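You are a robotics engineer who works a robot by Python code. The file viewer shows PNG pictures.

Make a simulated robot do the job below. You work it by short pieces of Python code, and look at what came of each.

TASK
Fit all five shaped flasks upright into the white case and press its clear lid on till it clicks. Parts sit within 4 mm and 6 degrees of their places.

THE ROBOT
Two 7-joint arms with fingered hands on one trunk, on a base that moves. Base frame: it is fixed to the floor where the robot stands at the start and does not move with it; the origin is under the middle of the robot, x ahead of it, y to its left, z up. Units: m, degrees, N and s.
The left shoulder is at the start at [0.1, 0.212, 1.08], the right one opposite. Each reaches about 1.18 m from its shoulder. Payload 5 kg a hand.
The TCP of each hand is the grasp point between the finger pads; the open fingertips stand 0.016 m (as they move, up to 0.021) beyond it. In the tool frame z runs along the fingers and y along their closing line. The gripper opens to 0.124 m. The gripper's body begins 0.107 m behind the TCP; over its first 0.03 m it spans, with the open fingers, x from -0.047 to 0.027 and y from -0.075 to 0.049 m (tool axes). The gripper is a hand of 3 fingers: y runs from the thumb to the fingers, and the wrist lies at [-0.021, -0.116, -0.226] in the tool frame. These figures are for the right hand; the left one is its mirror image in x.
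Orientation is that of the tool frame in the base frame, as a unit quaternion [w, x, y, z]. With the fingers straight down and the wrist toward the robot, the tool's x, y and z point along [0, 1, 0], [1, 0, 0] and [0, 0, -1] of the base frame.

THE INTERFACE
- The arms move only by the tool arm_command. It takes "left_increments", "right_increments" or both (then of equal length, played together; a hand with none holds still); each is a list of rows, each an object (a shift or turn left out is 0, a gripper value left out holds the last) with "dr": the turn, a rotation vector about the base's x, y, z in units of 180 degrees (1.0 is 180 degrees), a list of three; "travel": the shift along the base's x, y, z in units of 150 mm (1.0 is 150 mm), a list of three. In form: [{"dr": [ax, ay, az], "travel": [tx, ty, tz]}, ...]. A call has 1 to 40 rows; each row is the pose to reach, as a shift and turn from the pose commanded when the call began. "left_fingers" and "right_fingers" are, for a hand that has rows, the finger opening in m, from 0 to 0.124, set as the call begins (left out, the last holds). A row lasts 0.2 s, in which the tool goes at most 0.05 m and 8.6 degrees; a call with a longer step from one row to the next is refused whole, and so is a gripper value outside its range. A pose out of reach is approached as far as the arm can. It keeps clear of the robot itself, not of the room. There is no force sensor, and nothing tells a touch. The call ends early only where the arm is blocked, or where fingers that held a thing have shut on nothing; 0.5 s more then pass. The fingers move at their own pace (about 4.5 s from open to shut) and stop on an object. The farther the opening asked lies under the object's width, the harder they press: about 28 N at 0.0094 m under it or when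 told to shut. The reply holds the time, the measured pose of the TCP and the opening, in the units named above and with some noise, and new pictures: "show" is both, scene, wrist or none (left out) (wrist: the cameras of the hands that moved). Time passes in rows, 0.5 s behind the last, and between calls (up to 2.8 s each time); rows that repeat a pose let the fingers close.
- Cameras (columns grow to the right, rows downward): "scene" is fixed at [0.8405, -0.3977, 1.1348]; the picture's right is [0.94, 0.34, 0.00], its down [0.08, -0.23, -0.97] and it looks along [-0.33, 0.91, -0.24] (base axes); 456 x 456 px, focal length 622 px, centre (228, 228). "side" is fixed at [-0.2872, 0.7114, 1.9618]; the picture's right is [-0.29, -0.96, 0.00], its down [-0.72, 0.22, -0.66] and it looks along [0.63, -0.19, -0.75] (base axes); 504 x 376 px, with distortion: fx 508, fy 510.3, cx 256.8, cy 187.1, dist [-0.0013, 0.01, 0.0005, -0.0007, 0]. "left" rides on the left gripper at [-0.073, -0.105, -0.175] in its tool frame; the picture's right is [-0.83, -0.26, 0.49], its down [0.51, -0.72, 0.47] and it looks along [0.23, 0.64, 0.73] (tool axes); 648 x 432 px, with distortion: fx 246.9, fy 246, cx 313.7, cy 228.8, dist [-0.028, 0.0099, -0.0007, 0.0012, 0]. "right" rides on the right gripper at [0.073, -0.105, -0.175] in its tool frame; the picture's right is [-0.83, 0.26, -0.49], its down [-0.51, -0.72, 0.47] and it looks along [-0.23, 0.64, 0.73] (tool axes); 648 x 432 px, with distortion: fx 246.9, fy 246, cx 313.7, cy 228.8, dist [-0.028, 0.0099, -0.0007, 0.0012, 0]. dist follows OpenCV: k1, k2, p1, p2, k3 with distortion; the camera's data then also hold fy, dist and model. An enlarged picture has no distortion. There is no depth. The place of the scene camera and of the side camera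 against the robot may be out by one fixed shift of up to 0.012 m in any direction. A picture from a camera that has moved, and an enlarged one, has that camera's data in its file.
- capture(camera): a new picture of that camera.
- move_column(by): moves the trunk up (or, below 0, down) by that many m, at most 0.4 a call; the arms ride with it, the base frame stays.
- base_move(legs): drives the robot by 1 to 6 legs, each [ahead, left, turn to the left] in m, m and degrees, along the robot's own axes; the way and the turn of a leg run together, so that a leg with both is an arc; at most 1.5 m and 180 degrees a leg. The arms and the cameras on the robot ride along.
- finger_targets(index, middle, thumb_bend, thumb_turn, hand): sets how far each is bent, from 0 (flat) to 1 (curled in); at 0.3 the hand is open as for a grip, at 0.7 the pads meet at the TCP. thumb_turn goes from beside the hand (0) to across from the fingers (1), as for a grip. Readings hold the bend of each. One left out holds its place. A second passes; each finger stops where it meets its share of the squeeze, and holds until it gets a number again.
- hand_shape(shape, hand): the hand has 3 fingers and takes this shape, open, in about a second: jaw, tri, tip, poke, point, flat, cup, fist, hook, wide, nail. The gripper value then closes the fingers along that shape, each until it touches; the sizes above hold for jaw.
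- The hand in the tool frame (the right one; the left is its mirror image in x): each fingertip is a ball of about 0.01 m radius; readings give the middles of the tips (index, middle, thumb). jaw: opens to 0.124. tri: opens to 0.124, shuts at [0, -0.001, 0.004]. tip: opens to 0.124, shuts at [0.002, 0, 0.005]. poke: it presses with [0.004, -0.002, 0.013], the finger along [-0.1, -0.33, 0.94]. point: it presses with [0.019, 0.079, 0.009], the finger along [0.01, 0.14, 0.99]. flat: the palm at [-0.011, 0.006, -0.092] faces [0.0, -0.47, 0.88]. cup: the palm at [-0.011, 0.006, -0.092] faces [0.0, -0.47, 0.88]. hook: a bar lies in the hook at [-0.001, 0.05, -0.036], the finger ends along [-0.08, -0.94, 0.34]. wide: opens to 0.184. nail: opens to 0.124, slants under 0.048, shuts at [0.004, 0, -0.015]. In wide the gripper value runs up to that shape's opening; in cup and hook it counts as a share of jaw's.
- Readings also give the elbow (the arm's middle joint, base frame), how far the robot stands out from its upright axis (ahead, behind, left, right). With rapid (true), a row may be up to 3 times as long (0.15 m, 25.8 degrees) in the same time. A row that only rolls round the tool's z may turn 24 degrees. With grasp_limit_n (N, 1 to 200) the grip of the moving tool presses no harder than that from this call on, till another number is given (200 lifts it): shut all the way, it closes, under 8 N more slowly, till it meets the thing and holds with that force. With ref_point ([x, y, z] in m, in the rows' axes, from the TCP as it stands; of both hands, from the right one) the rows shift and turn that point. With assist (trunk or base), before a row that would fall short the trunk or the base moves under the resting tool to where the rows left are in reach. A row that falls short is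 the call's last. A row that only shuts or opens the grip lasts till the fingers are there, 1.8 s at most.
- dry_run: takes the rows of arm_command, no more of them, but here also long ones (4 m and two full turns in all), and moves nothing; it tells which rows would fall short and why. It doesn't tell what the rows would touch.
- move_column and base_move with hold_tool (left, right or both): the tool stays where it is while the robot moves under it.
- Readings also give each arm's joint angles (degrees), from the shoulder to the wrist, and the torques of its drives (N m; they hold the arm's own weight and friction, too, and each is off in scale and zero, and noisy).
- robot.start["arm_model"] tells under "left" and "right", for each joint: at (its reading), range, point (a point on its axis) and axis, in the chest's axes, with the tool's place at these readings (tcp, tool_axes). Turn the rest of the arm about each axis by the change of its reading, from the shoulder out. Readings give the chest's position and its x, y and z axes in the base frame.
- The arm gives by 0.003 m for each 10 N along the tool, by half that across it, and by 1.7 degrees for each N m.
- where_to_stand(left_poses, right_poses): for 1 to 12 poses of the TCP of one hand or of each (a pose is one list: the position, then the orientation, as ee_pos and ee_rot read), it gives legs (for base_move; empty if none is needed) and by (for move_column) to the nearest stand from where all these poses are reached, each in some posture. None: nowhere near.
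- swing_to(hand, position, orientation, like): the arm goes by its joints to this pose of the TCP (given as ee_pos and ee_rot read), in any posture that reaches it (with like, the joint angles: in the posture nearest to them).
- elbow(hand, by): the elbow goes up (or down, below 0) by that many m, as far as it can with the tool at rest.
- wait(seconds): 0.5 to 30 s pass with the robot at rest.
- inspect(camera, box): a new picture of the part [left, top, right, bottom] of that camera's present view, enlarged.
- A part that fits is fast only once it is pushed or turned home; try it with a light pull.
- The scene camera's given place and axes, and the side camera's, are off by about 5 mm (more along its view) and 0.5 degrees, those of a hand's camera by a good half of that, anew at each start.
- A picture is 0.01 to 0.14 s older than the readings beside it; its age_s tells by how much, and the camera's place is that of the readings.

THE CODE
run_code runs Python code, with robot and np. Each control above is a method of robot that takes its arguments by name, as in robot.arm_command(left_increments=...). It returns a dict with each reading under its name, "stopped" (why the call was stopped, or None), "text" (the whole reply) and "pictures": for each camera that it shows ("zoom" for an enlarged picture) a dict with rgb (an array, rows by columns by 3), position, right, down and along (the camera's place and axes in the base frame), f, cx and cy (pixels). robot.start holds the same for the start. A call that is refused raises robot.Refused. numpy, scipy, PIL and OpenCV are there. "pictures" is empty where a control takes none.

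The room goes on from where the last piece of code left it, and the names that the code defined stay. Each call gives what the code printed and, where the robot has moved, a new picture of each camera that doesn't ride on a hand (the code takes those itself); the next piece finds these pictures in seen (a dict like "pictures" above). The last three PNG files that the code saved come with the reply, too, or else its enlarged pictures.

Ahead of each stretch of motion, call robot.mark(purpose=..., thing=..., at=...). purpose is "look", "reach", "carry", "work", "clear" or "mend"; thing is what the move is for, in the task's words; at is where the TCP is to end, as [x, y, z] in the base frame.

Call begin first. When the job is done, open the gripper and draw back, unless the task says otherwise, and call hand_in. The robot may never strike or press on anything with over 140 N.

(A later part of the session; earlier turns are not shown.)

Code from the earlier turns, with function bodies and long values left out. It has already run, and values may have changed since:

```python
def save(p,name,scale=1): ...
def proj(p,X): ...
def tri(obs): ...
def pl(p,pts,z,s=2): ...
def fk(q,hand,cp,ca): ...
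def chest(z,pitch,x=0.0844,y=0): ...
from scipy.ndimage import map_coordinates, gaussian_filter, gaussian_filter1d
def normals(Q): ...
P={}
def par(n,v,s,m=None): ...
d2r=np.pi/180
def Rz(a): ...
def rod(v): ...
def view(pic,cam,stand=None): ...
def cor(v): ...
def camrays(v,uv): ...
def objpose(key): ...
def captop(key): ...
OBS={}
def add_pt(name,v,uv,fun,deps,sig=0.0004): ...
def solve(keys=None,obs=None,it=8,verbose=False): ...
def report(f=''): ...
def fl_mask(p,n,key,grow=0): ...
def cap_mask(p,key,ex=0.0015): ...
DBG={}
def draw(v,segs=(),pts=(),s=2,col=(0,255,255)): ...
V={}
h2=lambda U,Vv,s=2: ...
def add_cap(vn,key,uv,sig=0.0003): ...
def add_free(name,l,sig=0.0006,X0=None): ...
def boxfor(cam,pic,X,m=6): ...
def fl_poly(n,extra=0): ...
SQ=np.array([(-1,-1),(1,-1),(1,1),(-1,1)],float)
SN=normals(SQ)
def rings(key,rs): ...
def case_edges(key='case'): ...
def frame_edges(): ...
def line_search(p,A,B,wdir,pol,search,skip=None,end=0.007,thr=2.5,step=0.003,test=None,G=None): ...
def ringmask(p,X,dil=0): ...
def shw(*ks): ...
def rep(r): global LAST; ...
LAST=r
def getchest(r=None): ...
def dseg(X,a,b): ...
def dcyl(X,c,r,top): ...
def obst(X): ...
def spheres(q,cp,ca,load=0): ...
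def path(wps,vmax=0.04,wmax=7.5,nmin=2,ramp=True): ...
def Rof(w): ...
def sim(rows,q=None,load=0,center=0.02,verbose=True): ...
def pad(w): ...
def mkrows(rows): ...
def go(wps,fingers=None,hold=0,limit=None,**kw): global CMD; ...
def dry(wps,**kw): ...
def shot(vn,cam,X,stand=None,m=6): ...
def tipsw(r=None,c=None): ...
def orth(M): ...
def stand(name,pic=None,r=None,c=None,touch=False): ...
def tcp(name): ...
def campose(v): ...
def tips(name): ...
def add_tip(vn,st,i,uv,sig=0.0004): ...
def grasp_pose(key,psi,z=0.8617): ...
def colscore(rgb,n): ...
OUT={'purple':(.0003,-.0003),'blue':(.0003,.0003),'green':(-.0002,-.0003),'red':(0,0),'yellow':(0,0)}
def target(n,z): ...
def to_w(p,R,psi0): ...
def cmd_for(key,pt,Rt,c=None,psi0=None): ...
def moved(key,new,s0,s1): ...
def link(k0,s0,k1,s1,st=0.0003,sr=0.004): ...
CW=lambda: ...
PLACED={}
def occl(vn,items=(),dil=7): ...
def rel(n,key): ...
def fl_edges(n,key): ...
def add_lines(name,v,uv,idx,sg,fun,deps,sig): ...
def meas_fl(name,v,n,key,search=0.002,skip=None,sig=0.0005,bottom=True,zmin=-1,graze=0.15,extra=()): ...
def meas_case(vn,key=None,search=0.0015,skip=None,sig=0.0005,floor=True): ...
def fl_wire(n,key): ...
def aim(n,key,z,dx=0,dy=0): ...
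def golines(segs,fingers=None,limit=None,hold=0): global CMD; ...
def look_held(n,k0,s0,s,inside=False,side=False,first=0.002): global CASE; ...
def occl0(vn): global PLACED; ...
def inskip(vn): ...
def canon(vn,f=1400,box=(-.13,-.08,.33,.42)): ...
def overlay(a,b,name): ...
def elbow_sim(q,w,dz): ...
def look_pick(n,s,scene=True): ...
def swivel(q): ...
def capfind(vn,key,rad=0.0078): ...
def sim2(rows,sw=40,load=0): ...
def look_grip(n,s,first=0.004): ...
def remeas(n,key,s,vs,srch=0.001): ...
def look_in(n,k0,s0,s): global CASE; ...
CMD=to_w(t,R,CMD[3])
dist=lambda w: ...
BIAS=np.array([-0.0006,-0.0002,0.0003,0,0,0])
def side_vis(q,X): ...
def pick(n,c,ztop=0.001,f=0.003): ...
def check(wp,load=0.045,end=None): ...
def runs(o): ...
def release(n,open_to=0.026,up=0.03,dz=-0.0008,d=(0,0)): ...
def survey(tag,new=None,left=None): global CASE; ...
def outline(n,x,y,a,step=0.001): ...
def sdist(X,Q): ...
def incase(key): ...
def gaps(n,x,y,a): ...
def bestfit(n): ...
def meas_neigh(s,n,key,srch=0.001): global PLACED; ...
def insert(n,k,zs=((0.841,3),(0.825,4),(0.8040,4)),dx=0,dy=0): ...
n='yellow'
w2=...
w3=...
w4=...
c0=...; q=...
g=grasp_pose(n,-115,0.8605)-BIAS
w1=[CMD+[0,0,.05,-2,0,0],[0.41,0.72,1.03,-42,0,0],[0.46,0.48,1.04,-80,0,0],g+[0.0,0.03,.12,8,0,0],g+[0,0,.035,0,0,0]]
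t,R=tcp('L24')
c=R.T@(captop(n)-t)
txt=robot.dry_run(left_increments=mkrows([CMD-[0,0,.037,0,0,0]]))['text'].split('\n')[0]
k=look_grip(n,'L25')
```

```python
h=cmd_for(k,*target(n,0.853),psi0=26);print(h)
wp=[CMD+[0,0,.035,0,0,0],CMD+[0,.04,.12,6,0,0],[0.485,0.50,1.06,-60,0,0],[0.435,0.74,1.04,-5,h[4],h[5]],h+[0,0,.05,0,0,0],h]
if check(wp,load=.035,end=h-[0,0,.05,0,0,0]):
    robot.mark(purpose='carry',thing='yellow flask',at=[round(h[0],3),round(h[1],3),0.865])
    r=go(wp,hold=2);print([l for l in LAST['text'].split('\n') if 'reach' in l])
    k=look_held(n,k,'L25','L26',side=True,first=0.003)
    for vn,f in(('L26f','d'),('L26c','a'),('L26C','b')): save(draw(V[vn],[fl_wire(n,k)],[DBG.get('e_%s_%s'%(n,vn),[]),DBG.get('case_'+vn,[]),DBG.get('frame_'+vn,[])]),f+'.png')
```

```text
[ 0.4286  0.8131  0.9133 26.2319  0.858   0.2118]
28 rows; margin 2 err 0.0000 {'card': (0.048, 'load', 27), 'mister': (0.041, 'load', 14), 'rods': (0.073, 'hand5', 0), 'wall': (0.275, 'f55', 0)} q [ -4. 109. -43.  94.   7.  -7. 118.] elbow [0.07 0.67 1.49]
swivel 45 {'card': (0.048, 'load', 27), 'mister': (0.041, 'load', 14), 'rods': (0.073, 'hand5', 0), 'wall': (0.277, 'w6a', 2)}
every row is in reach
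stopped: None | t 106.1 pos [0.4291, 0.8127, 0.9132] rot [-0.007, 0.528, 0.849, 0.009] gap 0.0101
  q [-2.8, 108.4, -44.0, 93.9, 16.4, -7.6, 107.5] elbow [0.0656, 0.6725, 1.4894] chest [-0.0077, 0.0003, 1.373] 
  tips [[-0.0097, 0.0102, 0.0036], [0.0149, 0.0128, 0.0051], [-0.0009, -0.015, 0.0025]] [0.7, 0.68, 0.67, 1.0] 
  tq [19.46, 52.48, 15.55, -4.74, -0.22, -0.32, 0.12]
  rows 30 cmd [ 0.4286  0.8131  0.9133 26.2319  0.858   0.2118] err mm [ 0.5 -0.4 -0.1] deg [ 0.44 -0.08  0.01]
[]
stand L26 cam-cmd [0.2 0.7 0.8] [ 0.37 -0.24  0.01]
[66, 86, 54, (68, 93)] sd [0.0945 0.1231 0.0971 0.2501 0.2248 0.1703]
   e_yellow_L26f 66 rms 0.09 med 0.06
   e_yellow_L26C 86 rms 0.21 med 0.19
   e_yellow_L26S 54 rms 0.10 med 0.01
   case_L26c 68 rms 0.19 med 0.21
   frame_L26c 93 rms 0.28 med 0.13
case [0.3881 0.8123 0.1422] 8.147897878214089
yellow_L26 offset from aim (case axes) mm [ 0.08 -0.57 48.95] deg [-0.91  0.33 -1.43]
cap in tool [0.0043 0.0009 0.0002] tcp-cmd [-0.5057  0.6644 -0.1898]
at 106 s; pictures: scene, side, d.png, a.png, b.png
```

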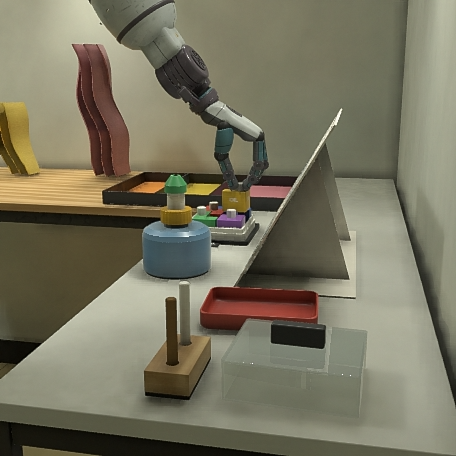

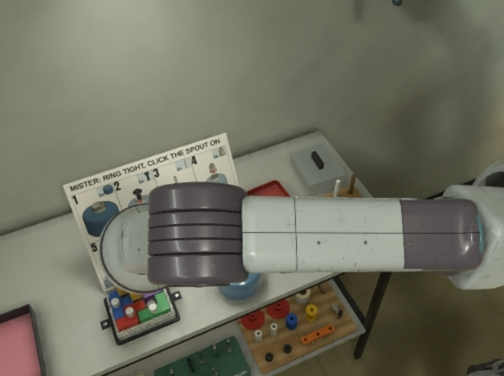

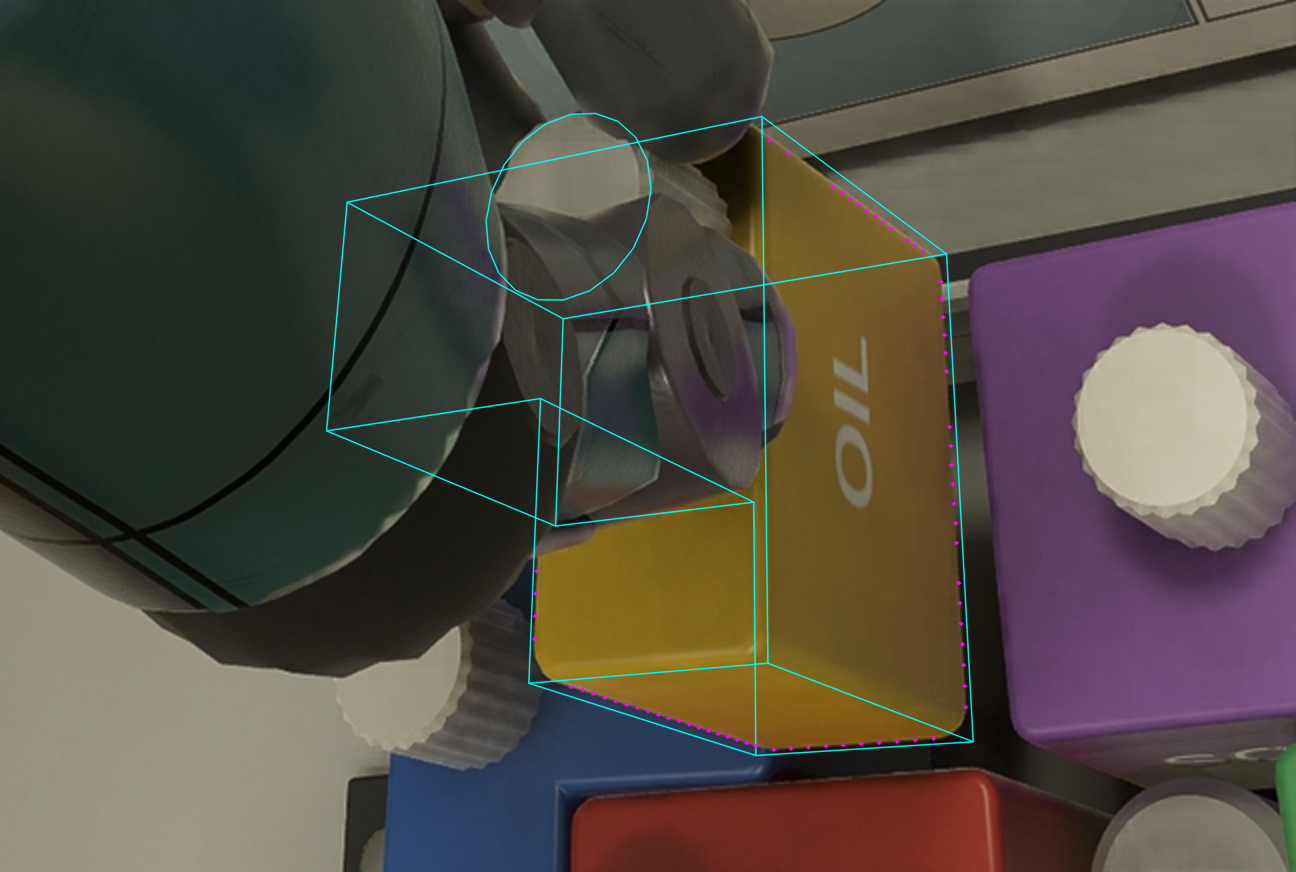

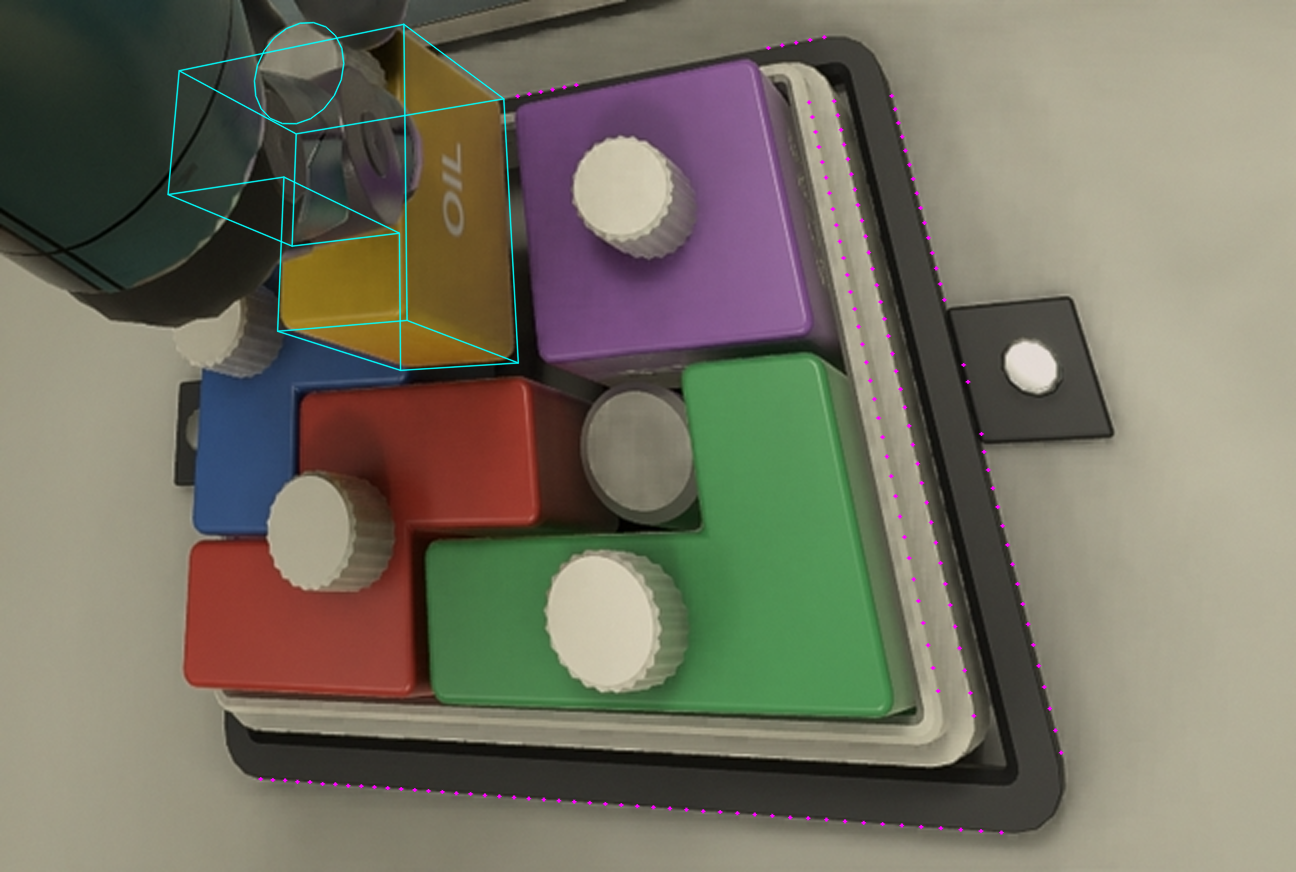

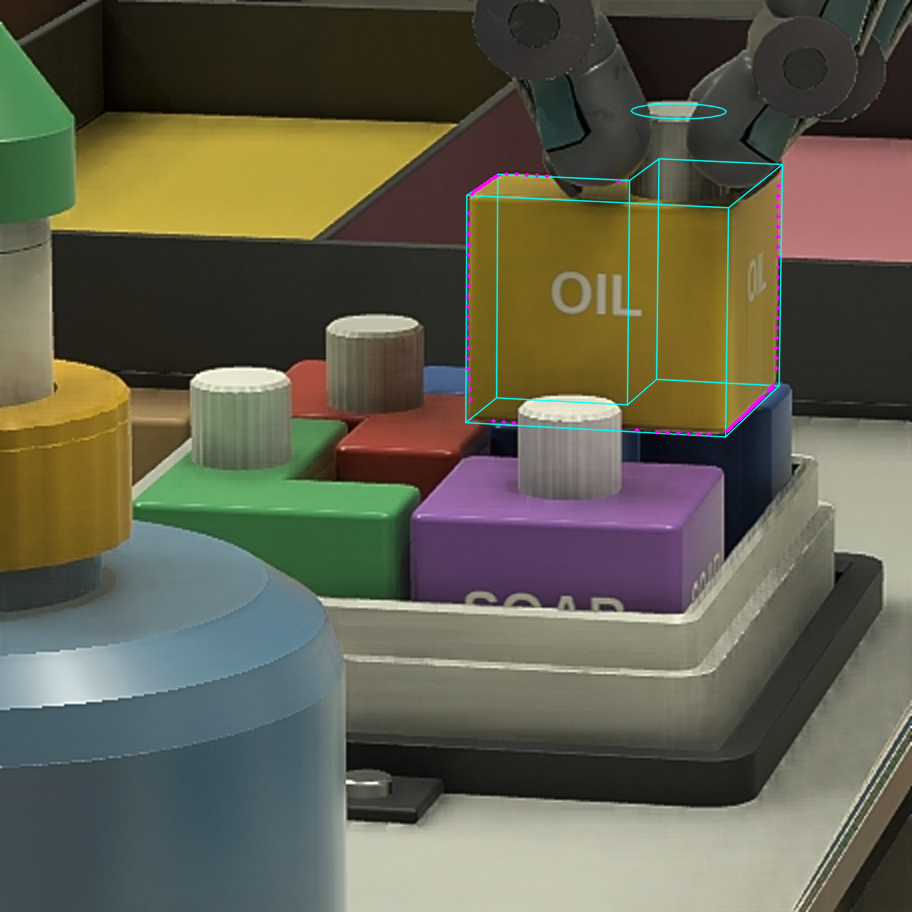

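```python
for srch in(.0015,.001):
    print(remeas(n,k,'L26',['L26f','L26C','L26S'],srch),meas_neigh('L26',n,k,srch));sd=solve()
report('_L26');rel(n,k)
for n_,k_ in PLACED.items(): rel(n_,k_)
b=bestfit('yellow');print(b);OUT['yellow']=(b[1],b[2])
r=golines([(aim(n,k,0.8515),2),(aim(n,k,0.8492),1)],hold=1)
k0=k
k=look_held(n,k,'L26','L27',side=True,first=0.0015)
meas_neigh('L27',n,k);link(k0,'L26',k,'L27',0.0001,0.002);sd=solve([k,k0,'v_L26','v_L27']);rel(n,k);print(gaps(n,*incase(k)))
```

```text
[66, 84, 54, (68, 92)] [38, 11, 75, 61]
[71, 86, 52, (68, 92)] [35, 10, 74, 62]
   e_yellow_L26f 71 rms 0.10 med 0.08
   e_yellow_L26C 86 rms 0.20 med 0.19
   e_yellow_L26S 52 rms 0.11 med 0.11
   e_purple_L26c 35 rms 0.13 med 0.09
   e_blue_L26c 10 rms 0.62 med 0.59
   e_green_L26c 74 rms 0.29 med 0.20
   e_red_L26c 62 rms 0.36 med 0.24
   case_L26c 68 rms 0.06 med 0.02
   frame_L26c 92 rms 0.16 med 0.08
yellow_L26 offset from aim (case axes) mm [ 0.17 -0.31 48.87] deg [-1.03  0.31 -1.32]
purple_E_in offset from aim (case axes) mm [ 0.06  0.83 -0.13] deg [0.   0.   0.98]
blue_E_in offset from aim (case axes) mm [-1.09 -0.01 -0.13] deg [ 0.    0.   -0.96]
green_E_in offset from aim (case axes) mm [-0.47 -0.22 -0.13] deg [0.  0.  0.1]
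red_E_in offset from aim (case axes) mm [ 0.44  1.32 -0.13] deg [0.   0.   0.01]
(np.float64(-0.22561066609273758), np.float64(0.0), np.float64(0.0004), 0, {'far': np.float64(1.26), 'purple': np.float64(0.56), 'blue': np.float64(0.56), 'red': np.float64(1.27)})
stopped: None | t 107.1 pos [0.4279, 0.8133, 0.9091] rot [-0.01, 0.519, 0.855, 0.016] gap 0.0101
  q [-2.0, 107.7, -44.3, 94.6, 16.2, -10.1, 107.6] elbow [0.06, 0.6755, 1.484] chest [-0.0075, 0.0006, 1.3729] 
  tips [[-0.0097, 0.0102, 0.0036], [0.0149, 0.0128, 0.0051], [-0.0009, -0.015, 0.0025]] [0.7, 0.68, 0.67, 1.0] 
  tq [19.88, 53.91, 16.08, -4.7, -0.19, -0.28, 0.16]
  rows 4 cmd [ 0.4282  0.8127  0.9092 27.5574  1.9181  0.0831] err mm [-0.3  0.6 -0.1] deg [ 0.24 -0.05 -0.08]
stand L27 cam-cmd [-0.2 -0.2 -0. ] [ 0.17 -0.23  0.12]
[57, 79, 49, (68, 92)] sd [0.1015 0.1435 0.1179 0.2937 0.2464 0.182 ]
   e_yellow_L27f 57 rms 0.13 med 0.09
   e_yellow_L27C 79 rms 0.27 med 0.20
   e_yellow_L27S 49 rms 0.18 med 0.13
   case_L27c 68 rms 0.09 med 0.05
   frame_L27c 92 rms 0.13 med 0.08
case [0.3882 0.8119 0.1421] 8.1416201225248
yellow_L27 offset from aim (case axes) mm [-0.28 -0.27 43.98] deg [-0.14 -0.1   0.08]
cap in tool [0.0044 0.0008 0.0003] tcp-cmd [-0.6423  0.3937 -0.995 ]
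yellow_L27 offset from aim (case axes) mm [-0.25 -0.27 43.97] deg [-0.1  -0.03  0.07]
{'far': np.float64(1.5), 'purple': np.float64(0.3), 'blue': np.float64(0.82), 'red': np.float64(1.01)}
at 107 s; pictures: scene, side, a.png, b.png, c.png
```

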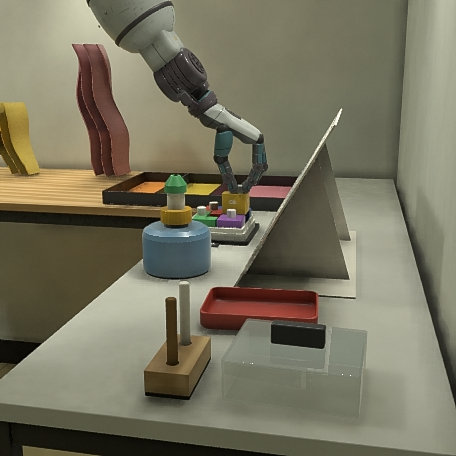

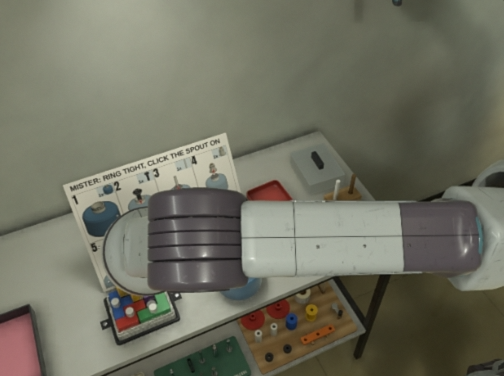

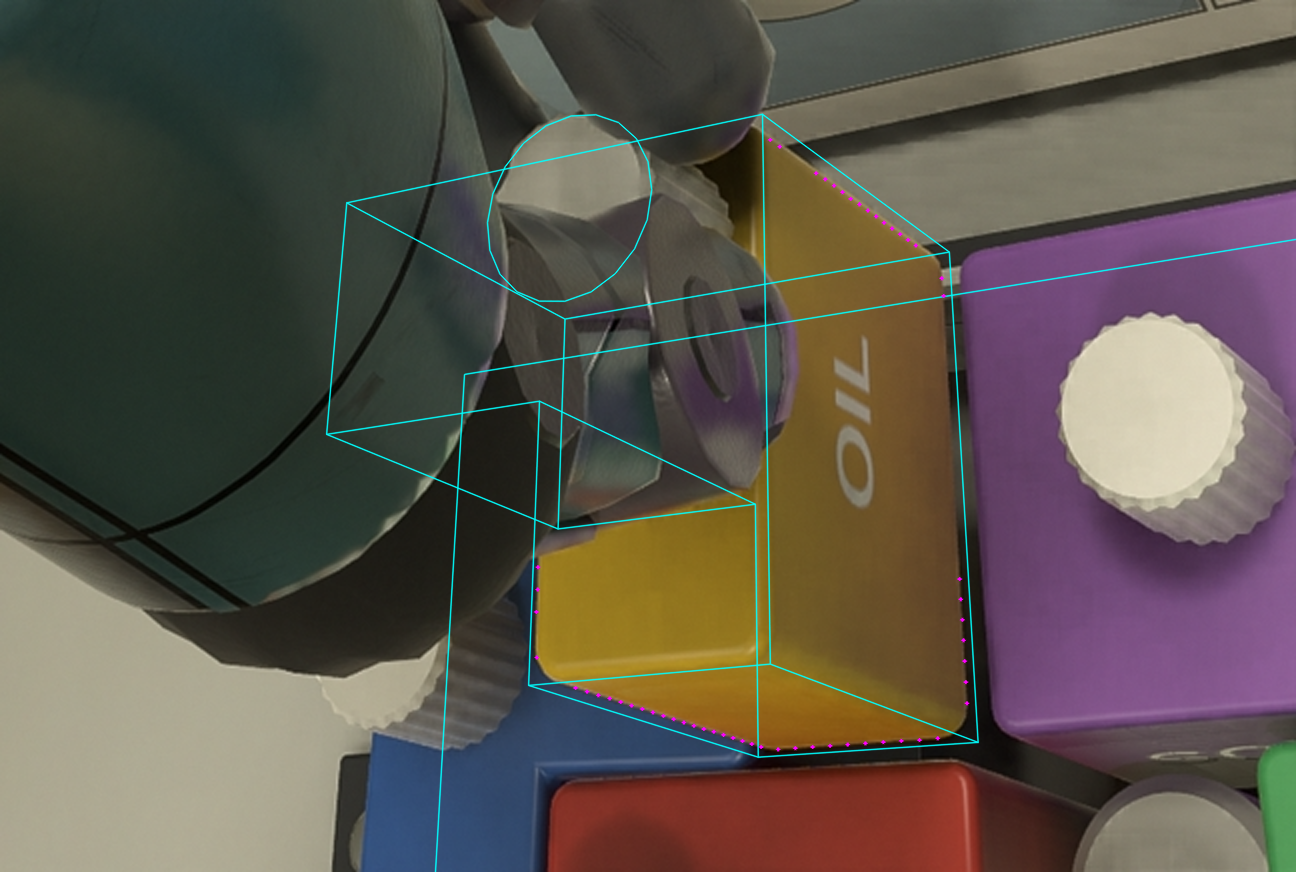

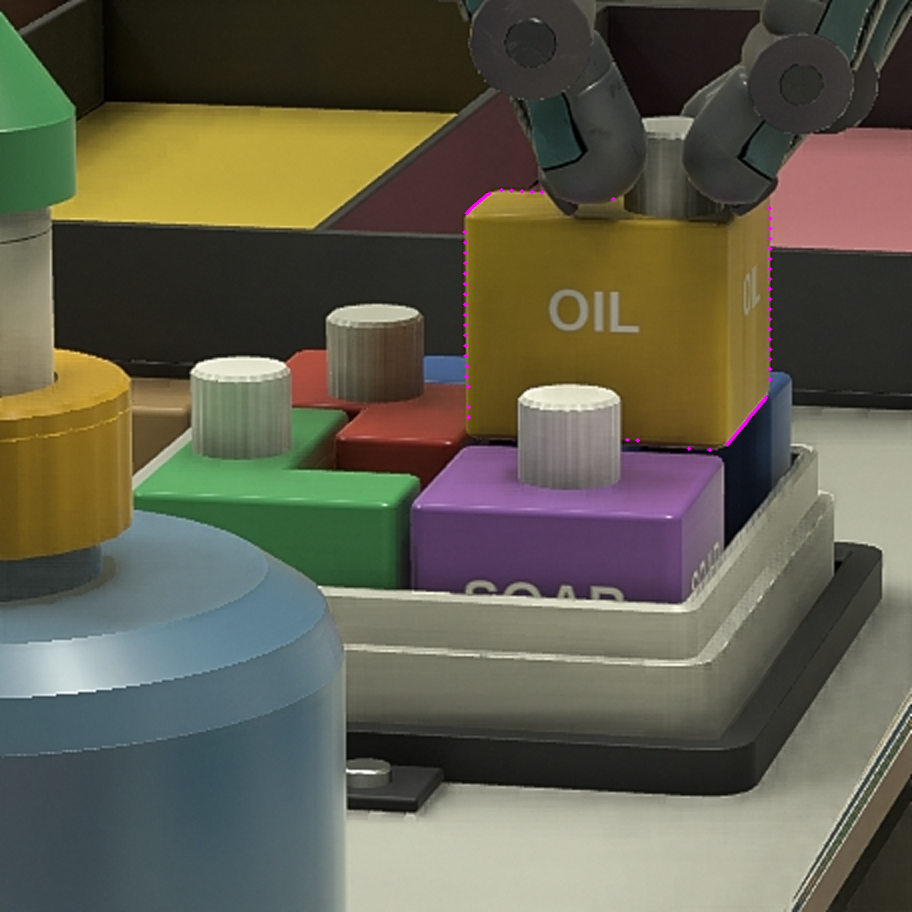

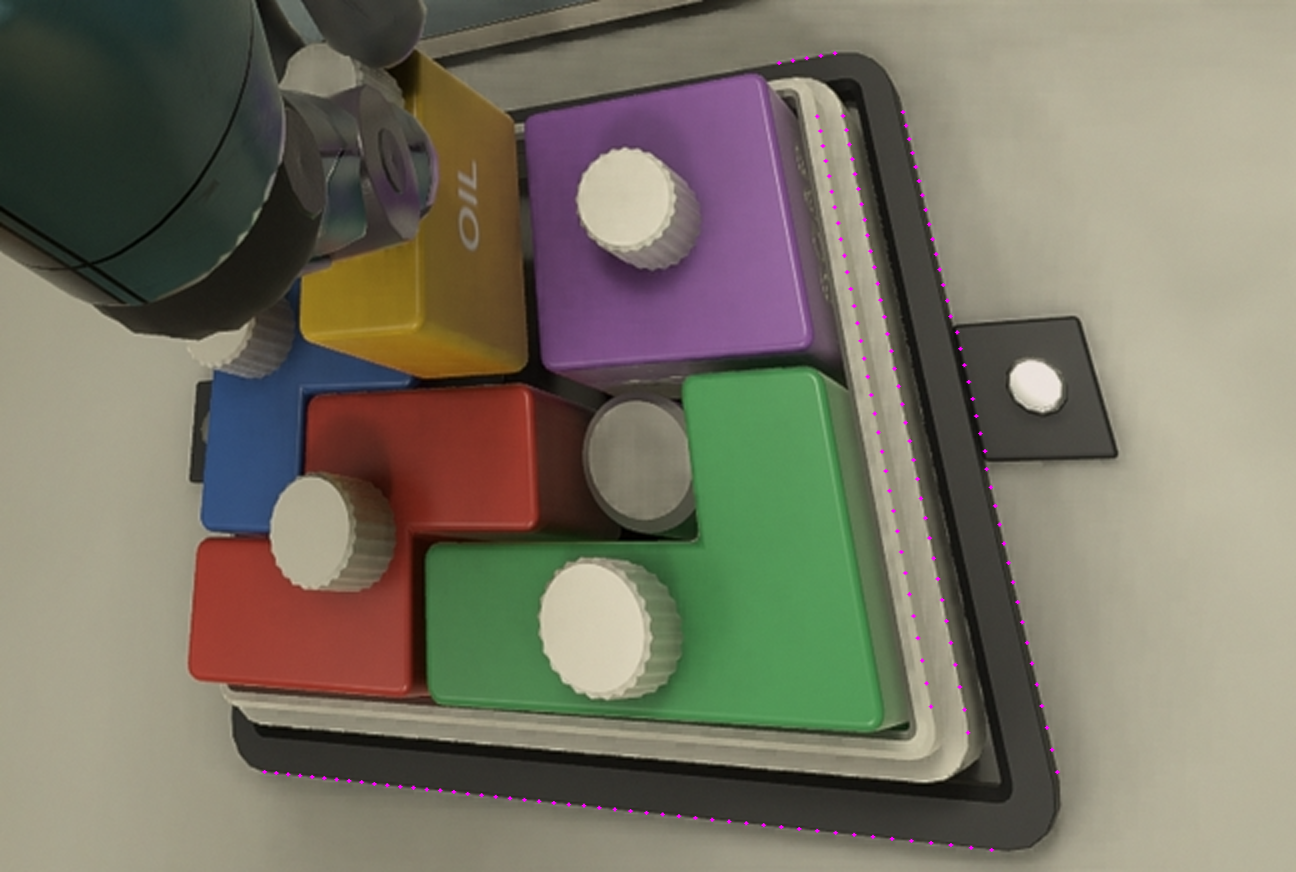

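```python
OUT['yellow']=(0,0.0002)
print(insert(n,k,zs=((0.840,3),(0.8038,7))))
k=look_in(n,k,'L27','L28')
```

```text
stopped: None | t 108.1 pos [0.4297, 0.8128, 0.9013] rot [-0.01, 0.519, 0.855, 0.016] gap 0.0101
  q [-2.4, 106.8, -43.7, 94.1, 16.1, -10.5, 107.2] elbow [0.0627, 0.6768, 1.4757] chest [-0.0077, 0.0003, 1.3729] 
  tips [[-0.0097, 0.0102, 0.0036], [0.0149, 0.0128, 0.0051], [-0.0009, -0.015, 0.0025]] [0.7, 0.68, 0.67, 1.0] 
  tq [19.0, 52.57, 15.71, -3.94, -0.29, -0.15, 0.03]
  rows 3 cmd [ 0.4285  0.8127  0.901  27.485   2.0167  0.1254] err mm [1.2 0.1 0.3] deg [ 0.14 -0.1  -0.  ]
stopped: None | t 109.9 pos [0.428, 0.8122, 0.8647] rot [-0.01, 0.519, 0.855, 0.015] gap 0.0102
  q [-5.0, 102.9, -40.8, 91.8, 13.7, -11.3, 107.2] elbow [0.0627, 0.6841, 1.4431] chest [-0.0046, -0.0003, 1.3718] 
  tips [[-0.0097, 0.0102, 0.0036], [0.0149, 0.0128, 0.0051], [-0.0009, -0.015, 0.0025]] [0.7, 0.68, 0.67, 1.0] 
  tq [20.01, 53.1, 16.18, -4.27, -0.28, -0.37, 0.17]
  rows 7 cmd [ 0.4285  0.8127  0.8648 27.485   2.0167  0.1254] err mm [-0.5 -0.5 -0.1] deg [ 0.05 -0.04 -0.  ]
True
stand L28 cam-cmd [-2.  -1.   0.1] [ 0.05 -0.18  0.05]
   case_L28c 68 rms 0.07 med 0.04
   frame_L28c 74 rms 0.11 med 0.07
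   case_L28C 25 rms 0.14 med 0.14
   frame_L28C 64 rms 0.07 med 0.04
case [0.3887 0.8118 0.1411] 8.086320349210222
yellow_L28 offset from aim (case axes) mm [-0.47 -0.25  0.5 ] deg [-0.24  0.05  0.14]
tcp-cmd [-0.3772 -0.0455  0.0217]
at 110 s; pictures: scene, side, a.png, b.png, c.png
```

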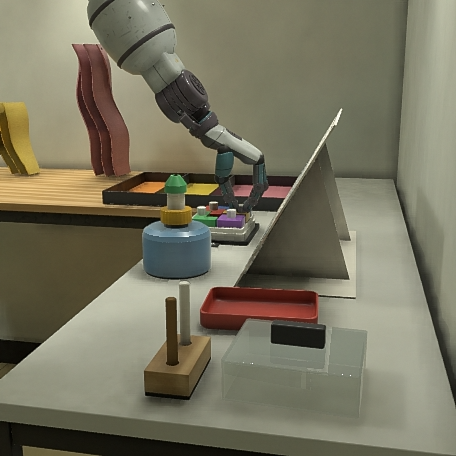

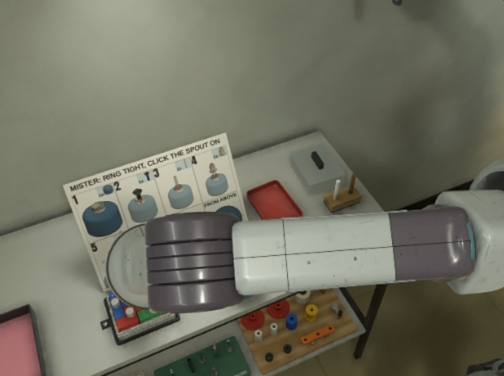

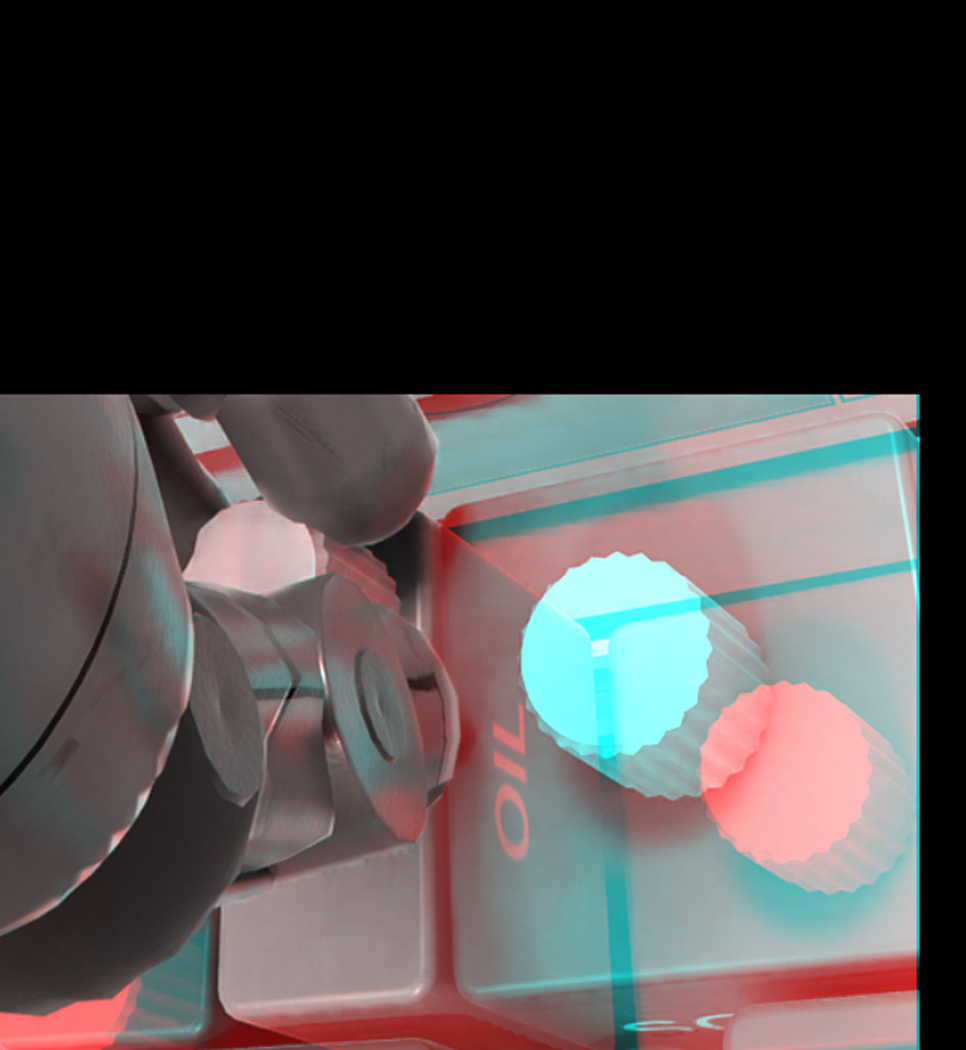

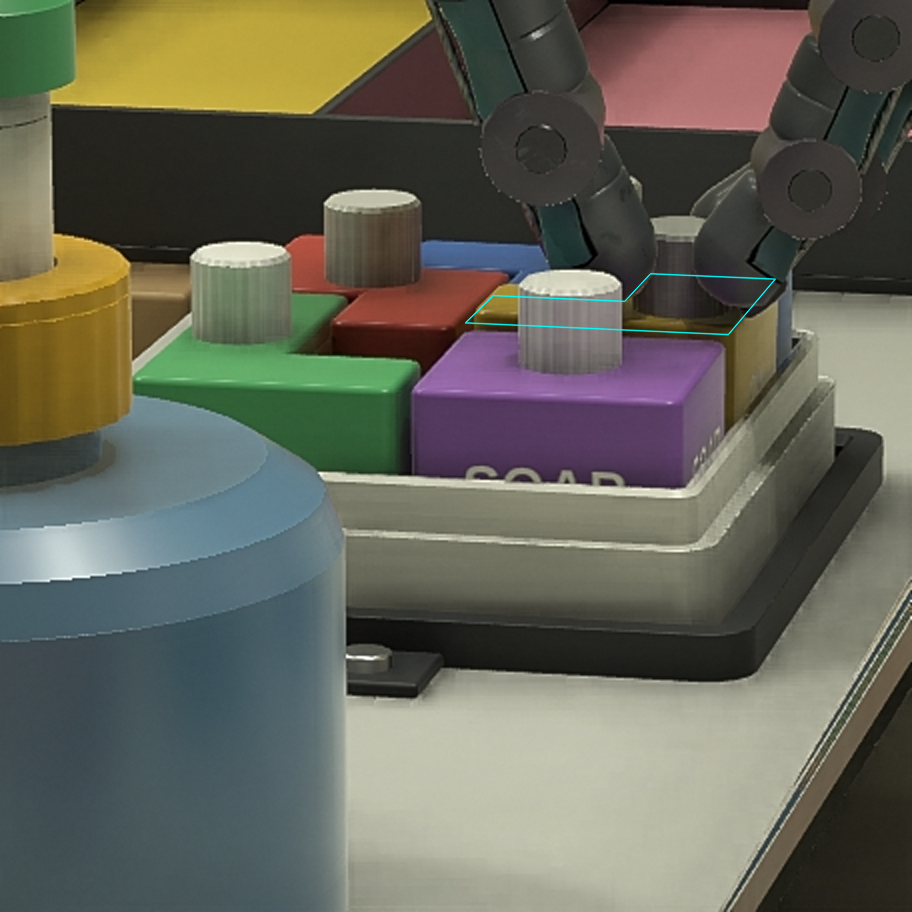

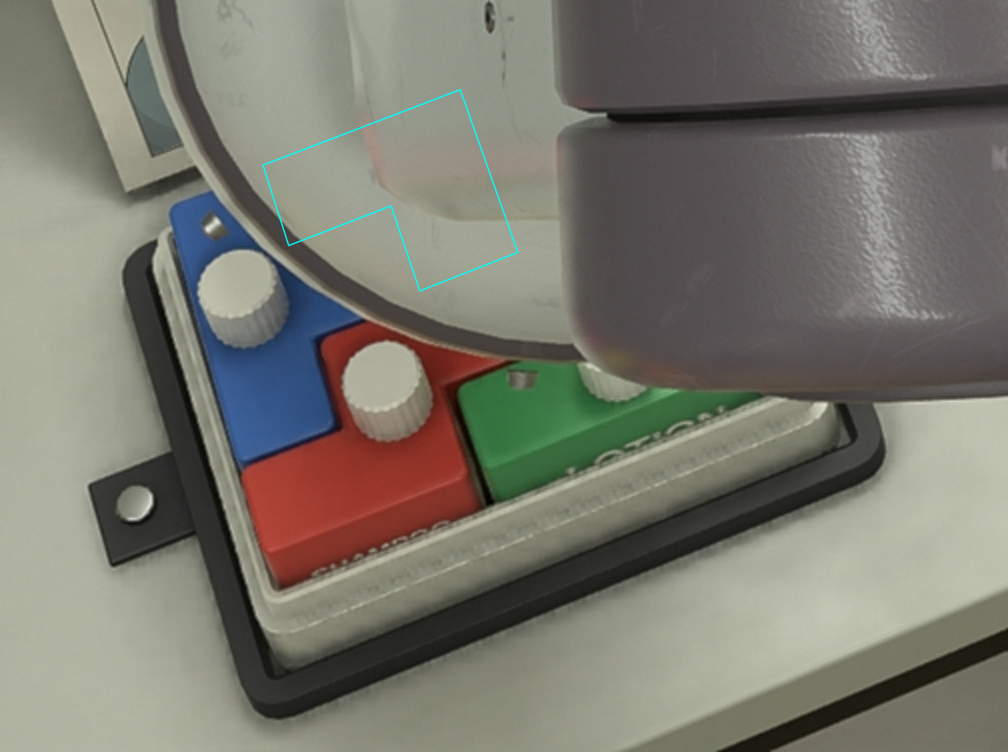

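```python
r=release('yellow',open_to=0.024,dz=-0.0003)
print(pl(cor(V['rlid']),[(562,78),(980,244),(697,805),(117,653)],0.846))
print(tri([(cor(V['rlid']),*h2(562,80)),(cor(V['llid']),*h2(80,414)),(cor(V['L1lid']),*h2(426,342))]))
print(tri([(cor(V['rlid']),*h2(620,392)),(cor(V['llid']),*h2(568,259)),(cor(V['clid']),*h2(480,240))]))
par('lid',[0.703,0.221,5*d2r],[1,1,1]);par('ldim',[.0718,.059,.047,.028,.006,.020,.002],[.003,.003,.004,.004,.002,.003,.001])
def box_edges(key,a,b,z0,z1,r):
    Q=SQ*[a-r,b-r];top=np.c_[Q,np.full(4,z1-r)];bot=np.c_[Q,np.full(4,z0+r)]
    A=np.r_[top,bot,bot];B=np.r_[np.roll(top,-1,0),np.roll(bot,-1,0),top];t,R=objpose(key);return A@R.T+t,B@R.T+t,r
def hd_edges(key): d=P['ldim'];return box_edges(key,d[3],d[4],d[2],d[2]+d[5],d[6])
def lid_edges(key): d=P['ldim'];return box_edges(key,d[0],d[1],0,d[2],0.)
shot('slid','side',lid_edges('lid')[0],m=4)
for vn,f in(('clid','a'),('L1lid','b'),('slid','c')): save(draw(V[vn],[lid_edges('lid')[:2],hd_edges('lid')[:2]]),f+'.png')
```

```text
stopped: None | t 112.4 pos [0.4291, 0.8133, 0.8964] rot [-0.011, 0.519, 0.855, 0.016] gap 0.0249
  q [-2.3, 106.4, -43.7, 93.9, 14.5, -10.6, 108.5] elbow [0.0643, 0.6775, 1.4733] chest [-0.0045, -0.0005, 1.3717] 
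  tips [[-0.0088, 0.0227, 0.0044], [0.0153, 0.0214, 0.0037], [-0.0007, -0.0233, 0.0036]] [0.63, 0.62, 0.63, 1.0] 
  tq [18.28, 52.32, 15.77, -4.39, -0.07, -0.18, 0.07]
  rows 6 cmd [ 0.4285  0.8127  0.8945 27.485   2.0167  0.1254] err mm [0.6 0.6 1.9] deg [ 0.2  0.  -0. ]
[[0.7655 0.2881]
 [0.7748 0.1717]
 [0.6315 0.1591]
 [0.6219 0.2756]]
(array([0.7648, 0.2878, 0.8466]), [0.0, 0.3, 0.3])
(array([0.698 , 0.2241, 0.8706]), [0.3, 0.9, 1.1])
at 112 s; pictures: scene, side, a.png, b.png, c.png
```

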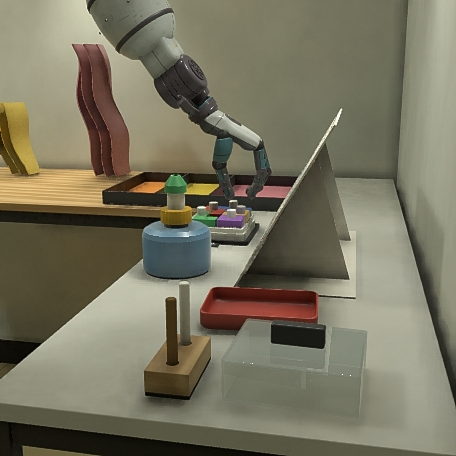

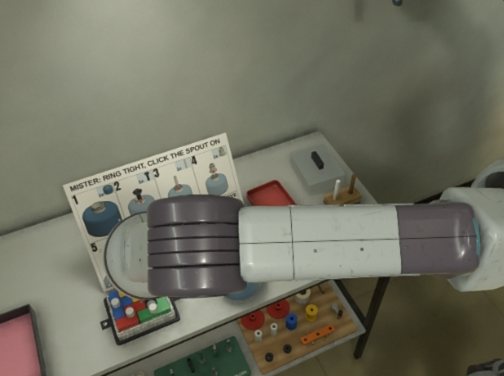

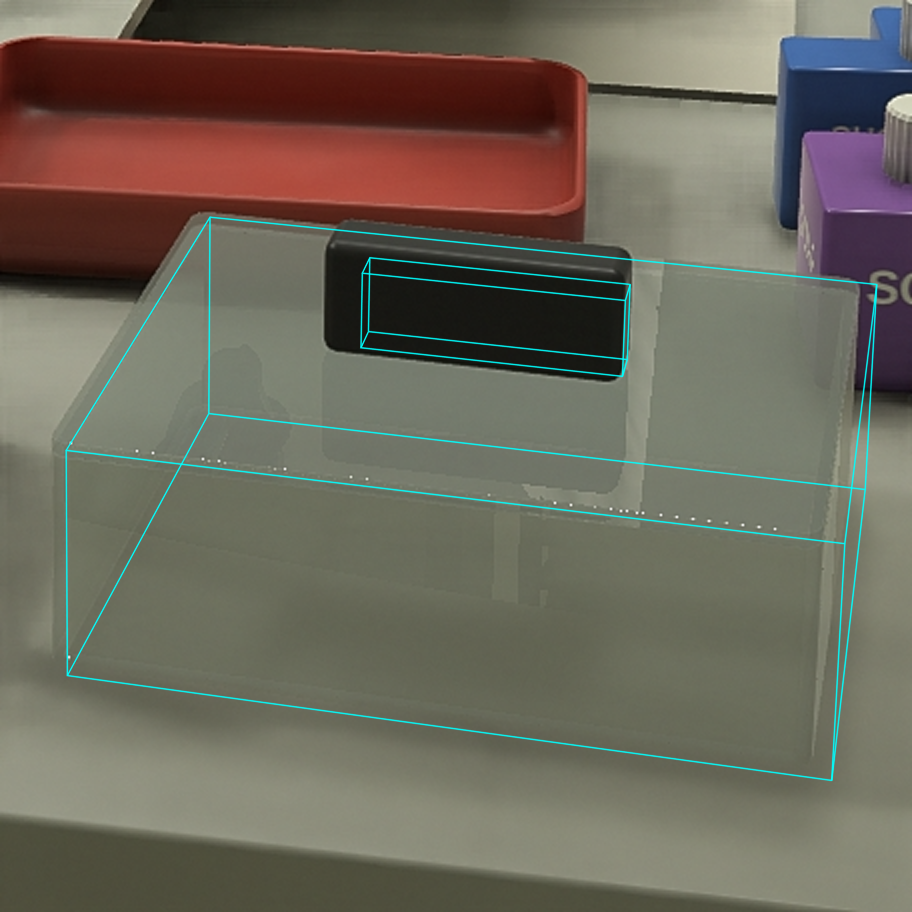

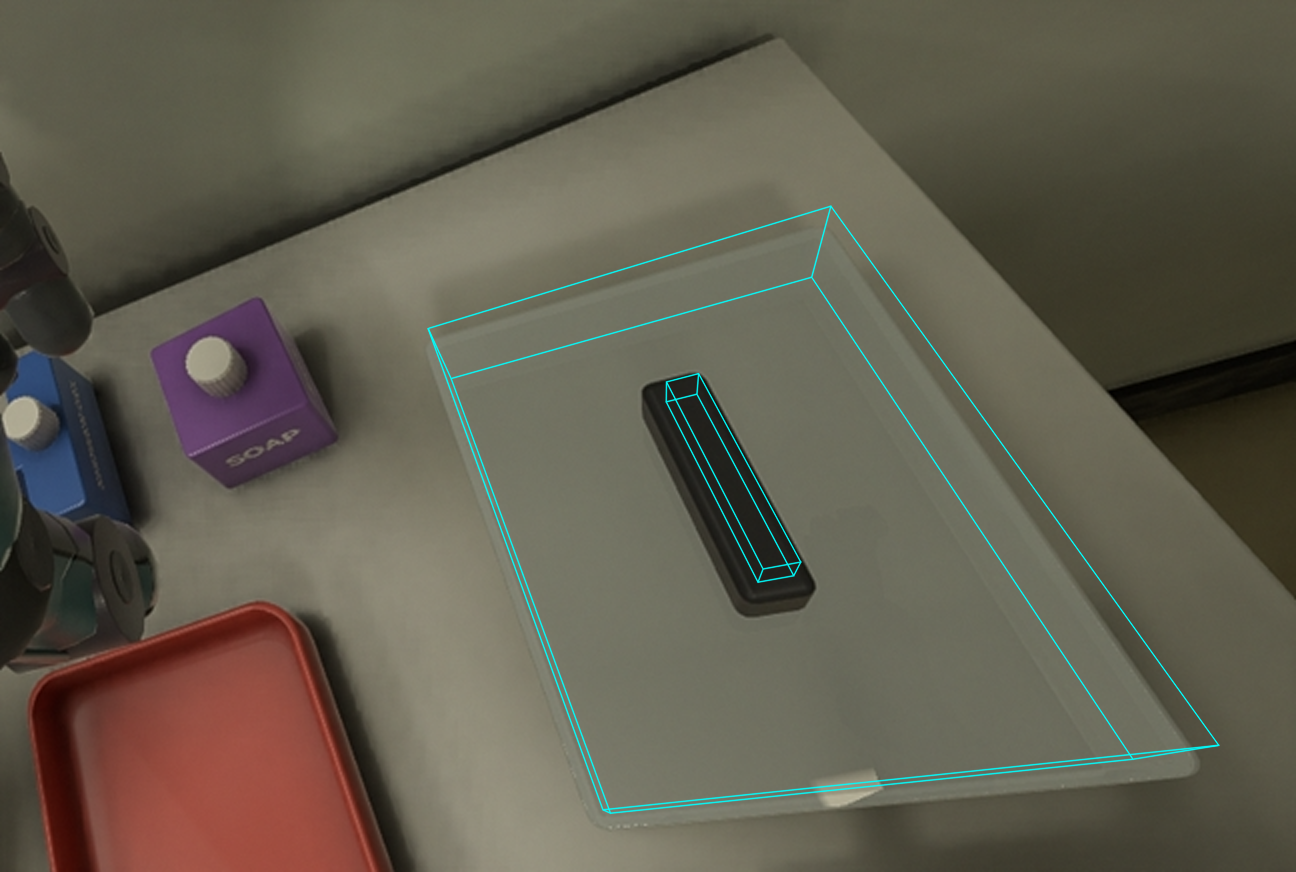

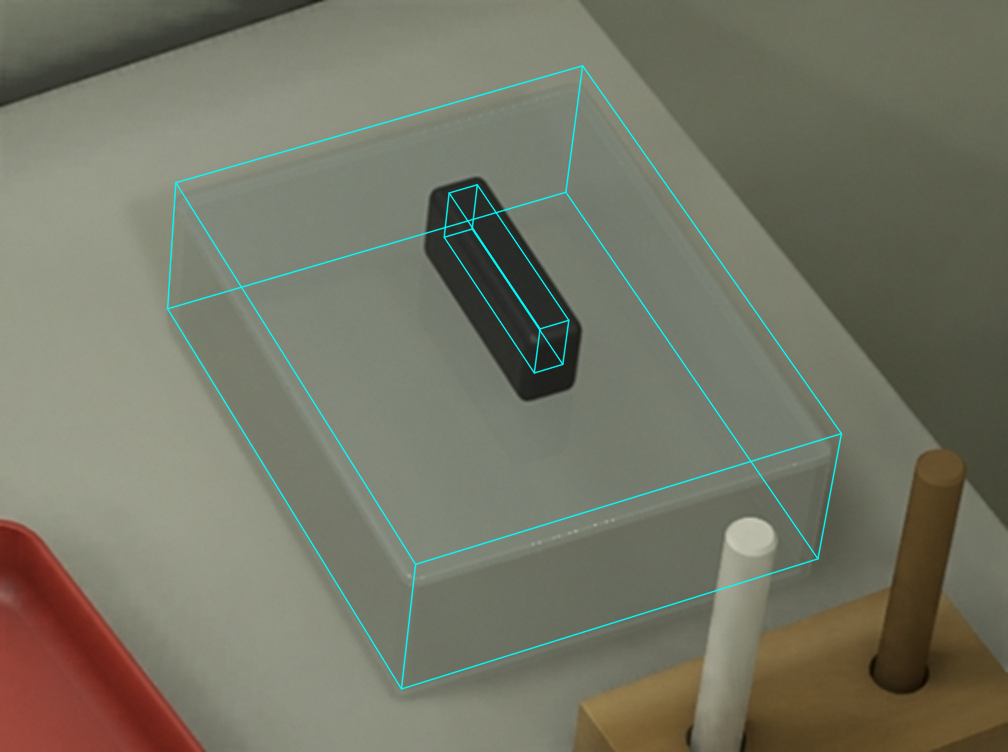

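```python
par('lid',[0.6984,0.2236,5*d2r],[1,1,1]);par('ldim',[.0718,.059,.0465,.029,.007,.0235,.002],[.003,.003,.004,.004,.002,.003,.001])
def meas_lid(vn,key,search=0.0015,skip=None,handle=True,body=True,sig=0.0005,thr=0.8,zlow=True):
    v=V[vn];p=cor(v);o=p['position'];t,R=objpose(key);N=np.c_[SN,np.zeros(4)]@R.T;up=R[:,2];out=[]
    if skip is None: skip=np.zeros(p['rgb'].shape[:2],np.uint8)
    Gb=gaussian_filter(p['rgb'][...,2].astype(np.float32),0.5)
    for nm,fun,on in(('hd',hd_edges,handle),('lid',lid_edges,body)):
        name=nm+'_'+vn;OBS.pop(name,None);DBG[name]=[]
        if not on: continue
        A,B,r=fun(key);uv=[];idx=[];sg=[];sk=skip if nm=='hd' else skip|ringmask(p,hd_edges(key)[0],21)
        for e in range(12):
            i=e%4;n1=N[i];n2=[up,-up,N[i-1]][e//4];dv=o-A[e]
            if (n1@dv)*(n2@dv)>=0 or (nm=='lid' and (e//4==2 or (e//4==1 and not zlow))): continue
            w=np.cross(A[e]-o,B[e]-A[e]);w/=np.linalg.norm(w);s=np.sign(w@(n1+n2));w*=s
            if nm=='hd': got=line_search(p,A[e]+w*r,B[e]+w*r,w,1,search,sk,end=0.001,thr=2.5,step=0.0015,test=lambda a,b:a<75)
            else: got=line_search(p,A[e],B[e],w,0,search,sk,end=0.008,thr=thr,G=Gb)
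            uv+=got;idx+=[e]*len(got);sg+=[s]*len(got)
        DBG[name]=np.array(uv);out.append(len(uv))
        if uv: add_lines(name,v,uv,idx,sg,(lambda f:lambda:f(key))(fun),[key,'ldim','zt'],sig)
    return out
LV=['clid','llid','rlid','L1lid','slid']
for srch in(.002,.001,.0007):
    print([meas_lid(vn,'lid',srch) for vn in LV]);sd=solve(['lid','ldim','v_L1','v_R0','v_L0'])
shw('lid');print(P['ldim']*1000,sd['ldim']*1000);report('hd_');report('lid_')
for vn,f in(('clid','a'),('L1lid','b'),('llid','c')): save(draw(V[vn],[],[DBG['hd_'+vn],DBG['lid_'+vn]]),f+'.png')
```

```text
[[75, 118], [106, 135], [102, 150], [106, 153], [106, 149]]
[[83, 120], [104, 148], [102, 150], [104, 153], [104, 149]]
[[69, 118], [104, 148], [102, 153], [104, 152], [104, 148]]
lid [0.6986 0.2242 0.0844] +- [0.     0.     0.0007] yaw 4.83
[71.3613 58.7619 46.6626 29.9107  7.8921 23.8497  3.1239] [0.0486 0.0405 0.0745 0.0773 0.0554 0.1437 0.214 ]
   hd_clid 69 rms 0.22 med 0.08
   hd_llid 104 rms 0.24 med 0.14
   hd_rlid 102 rms 0.08 med 0.07
   hd_L1lid 104 rms 0.06 med 0.04
   hd_slid 104 rms 0.27 med 0.30
   lid_clid 118 rms 0.70 med 0.72
   lid_llid 148 rms 0.42 med 0.27
   lid_rlid 153 rms 0.22 med 0.17
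   lid_L1lid 152 rms 0.19 med 0.14
   lid_slid 148 rms 0.65 med 0.45
at 112 s; pictures: a.png, b.png, c.png
```

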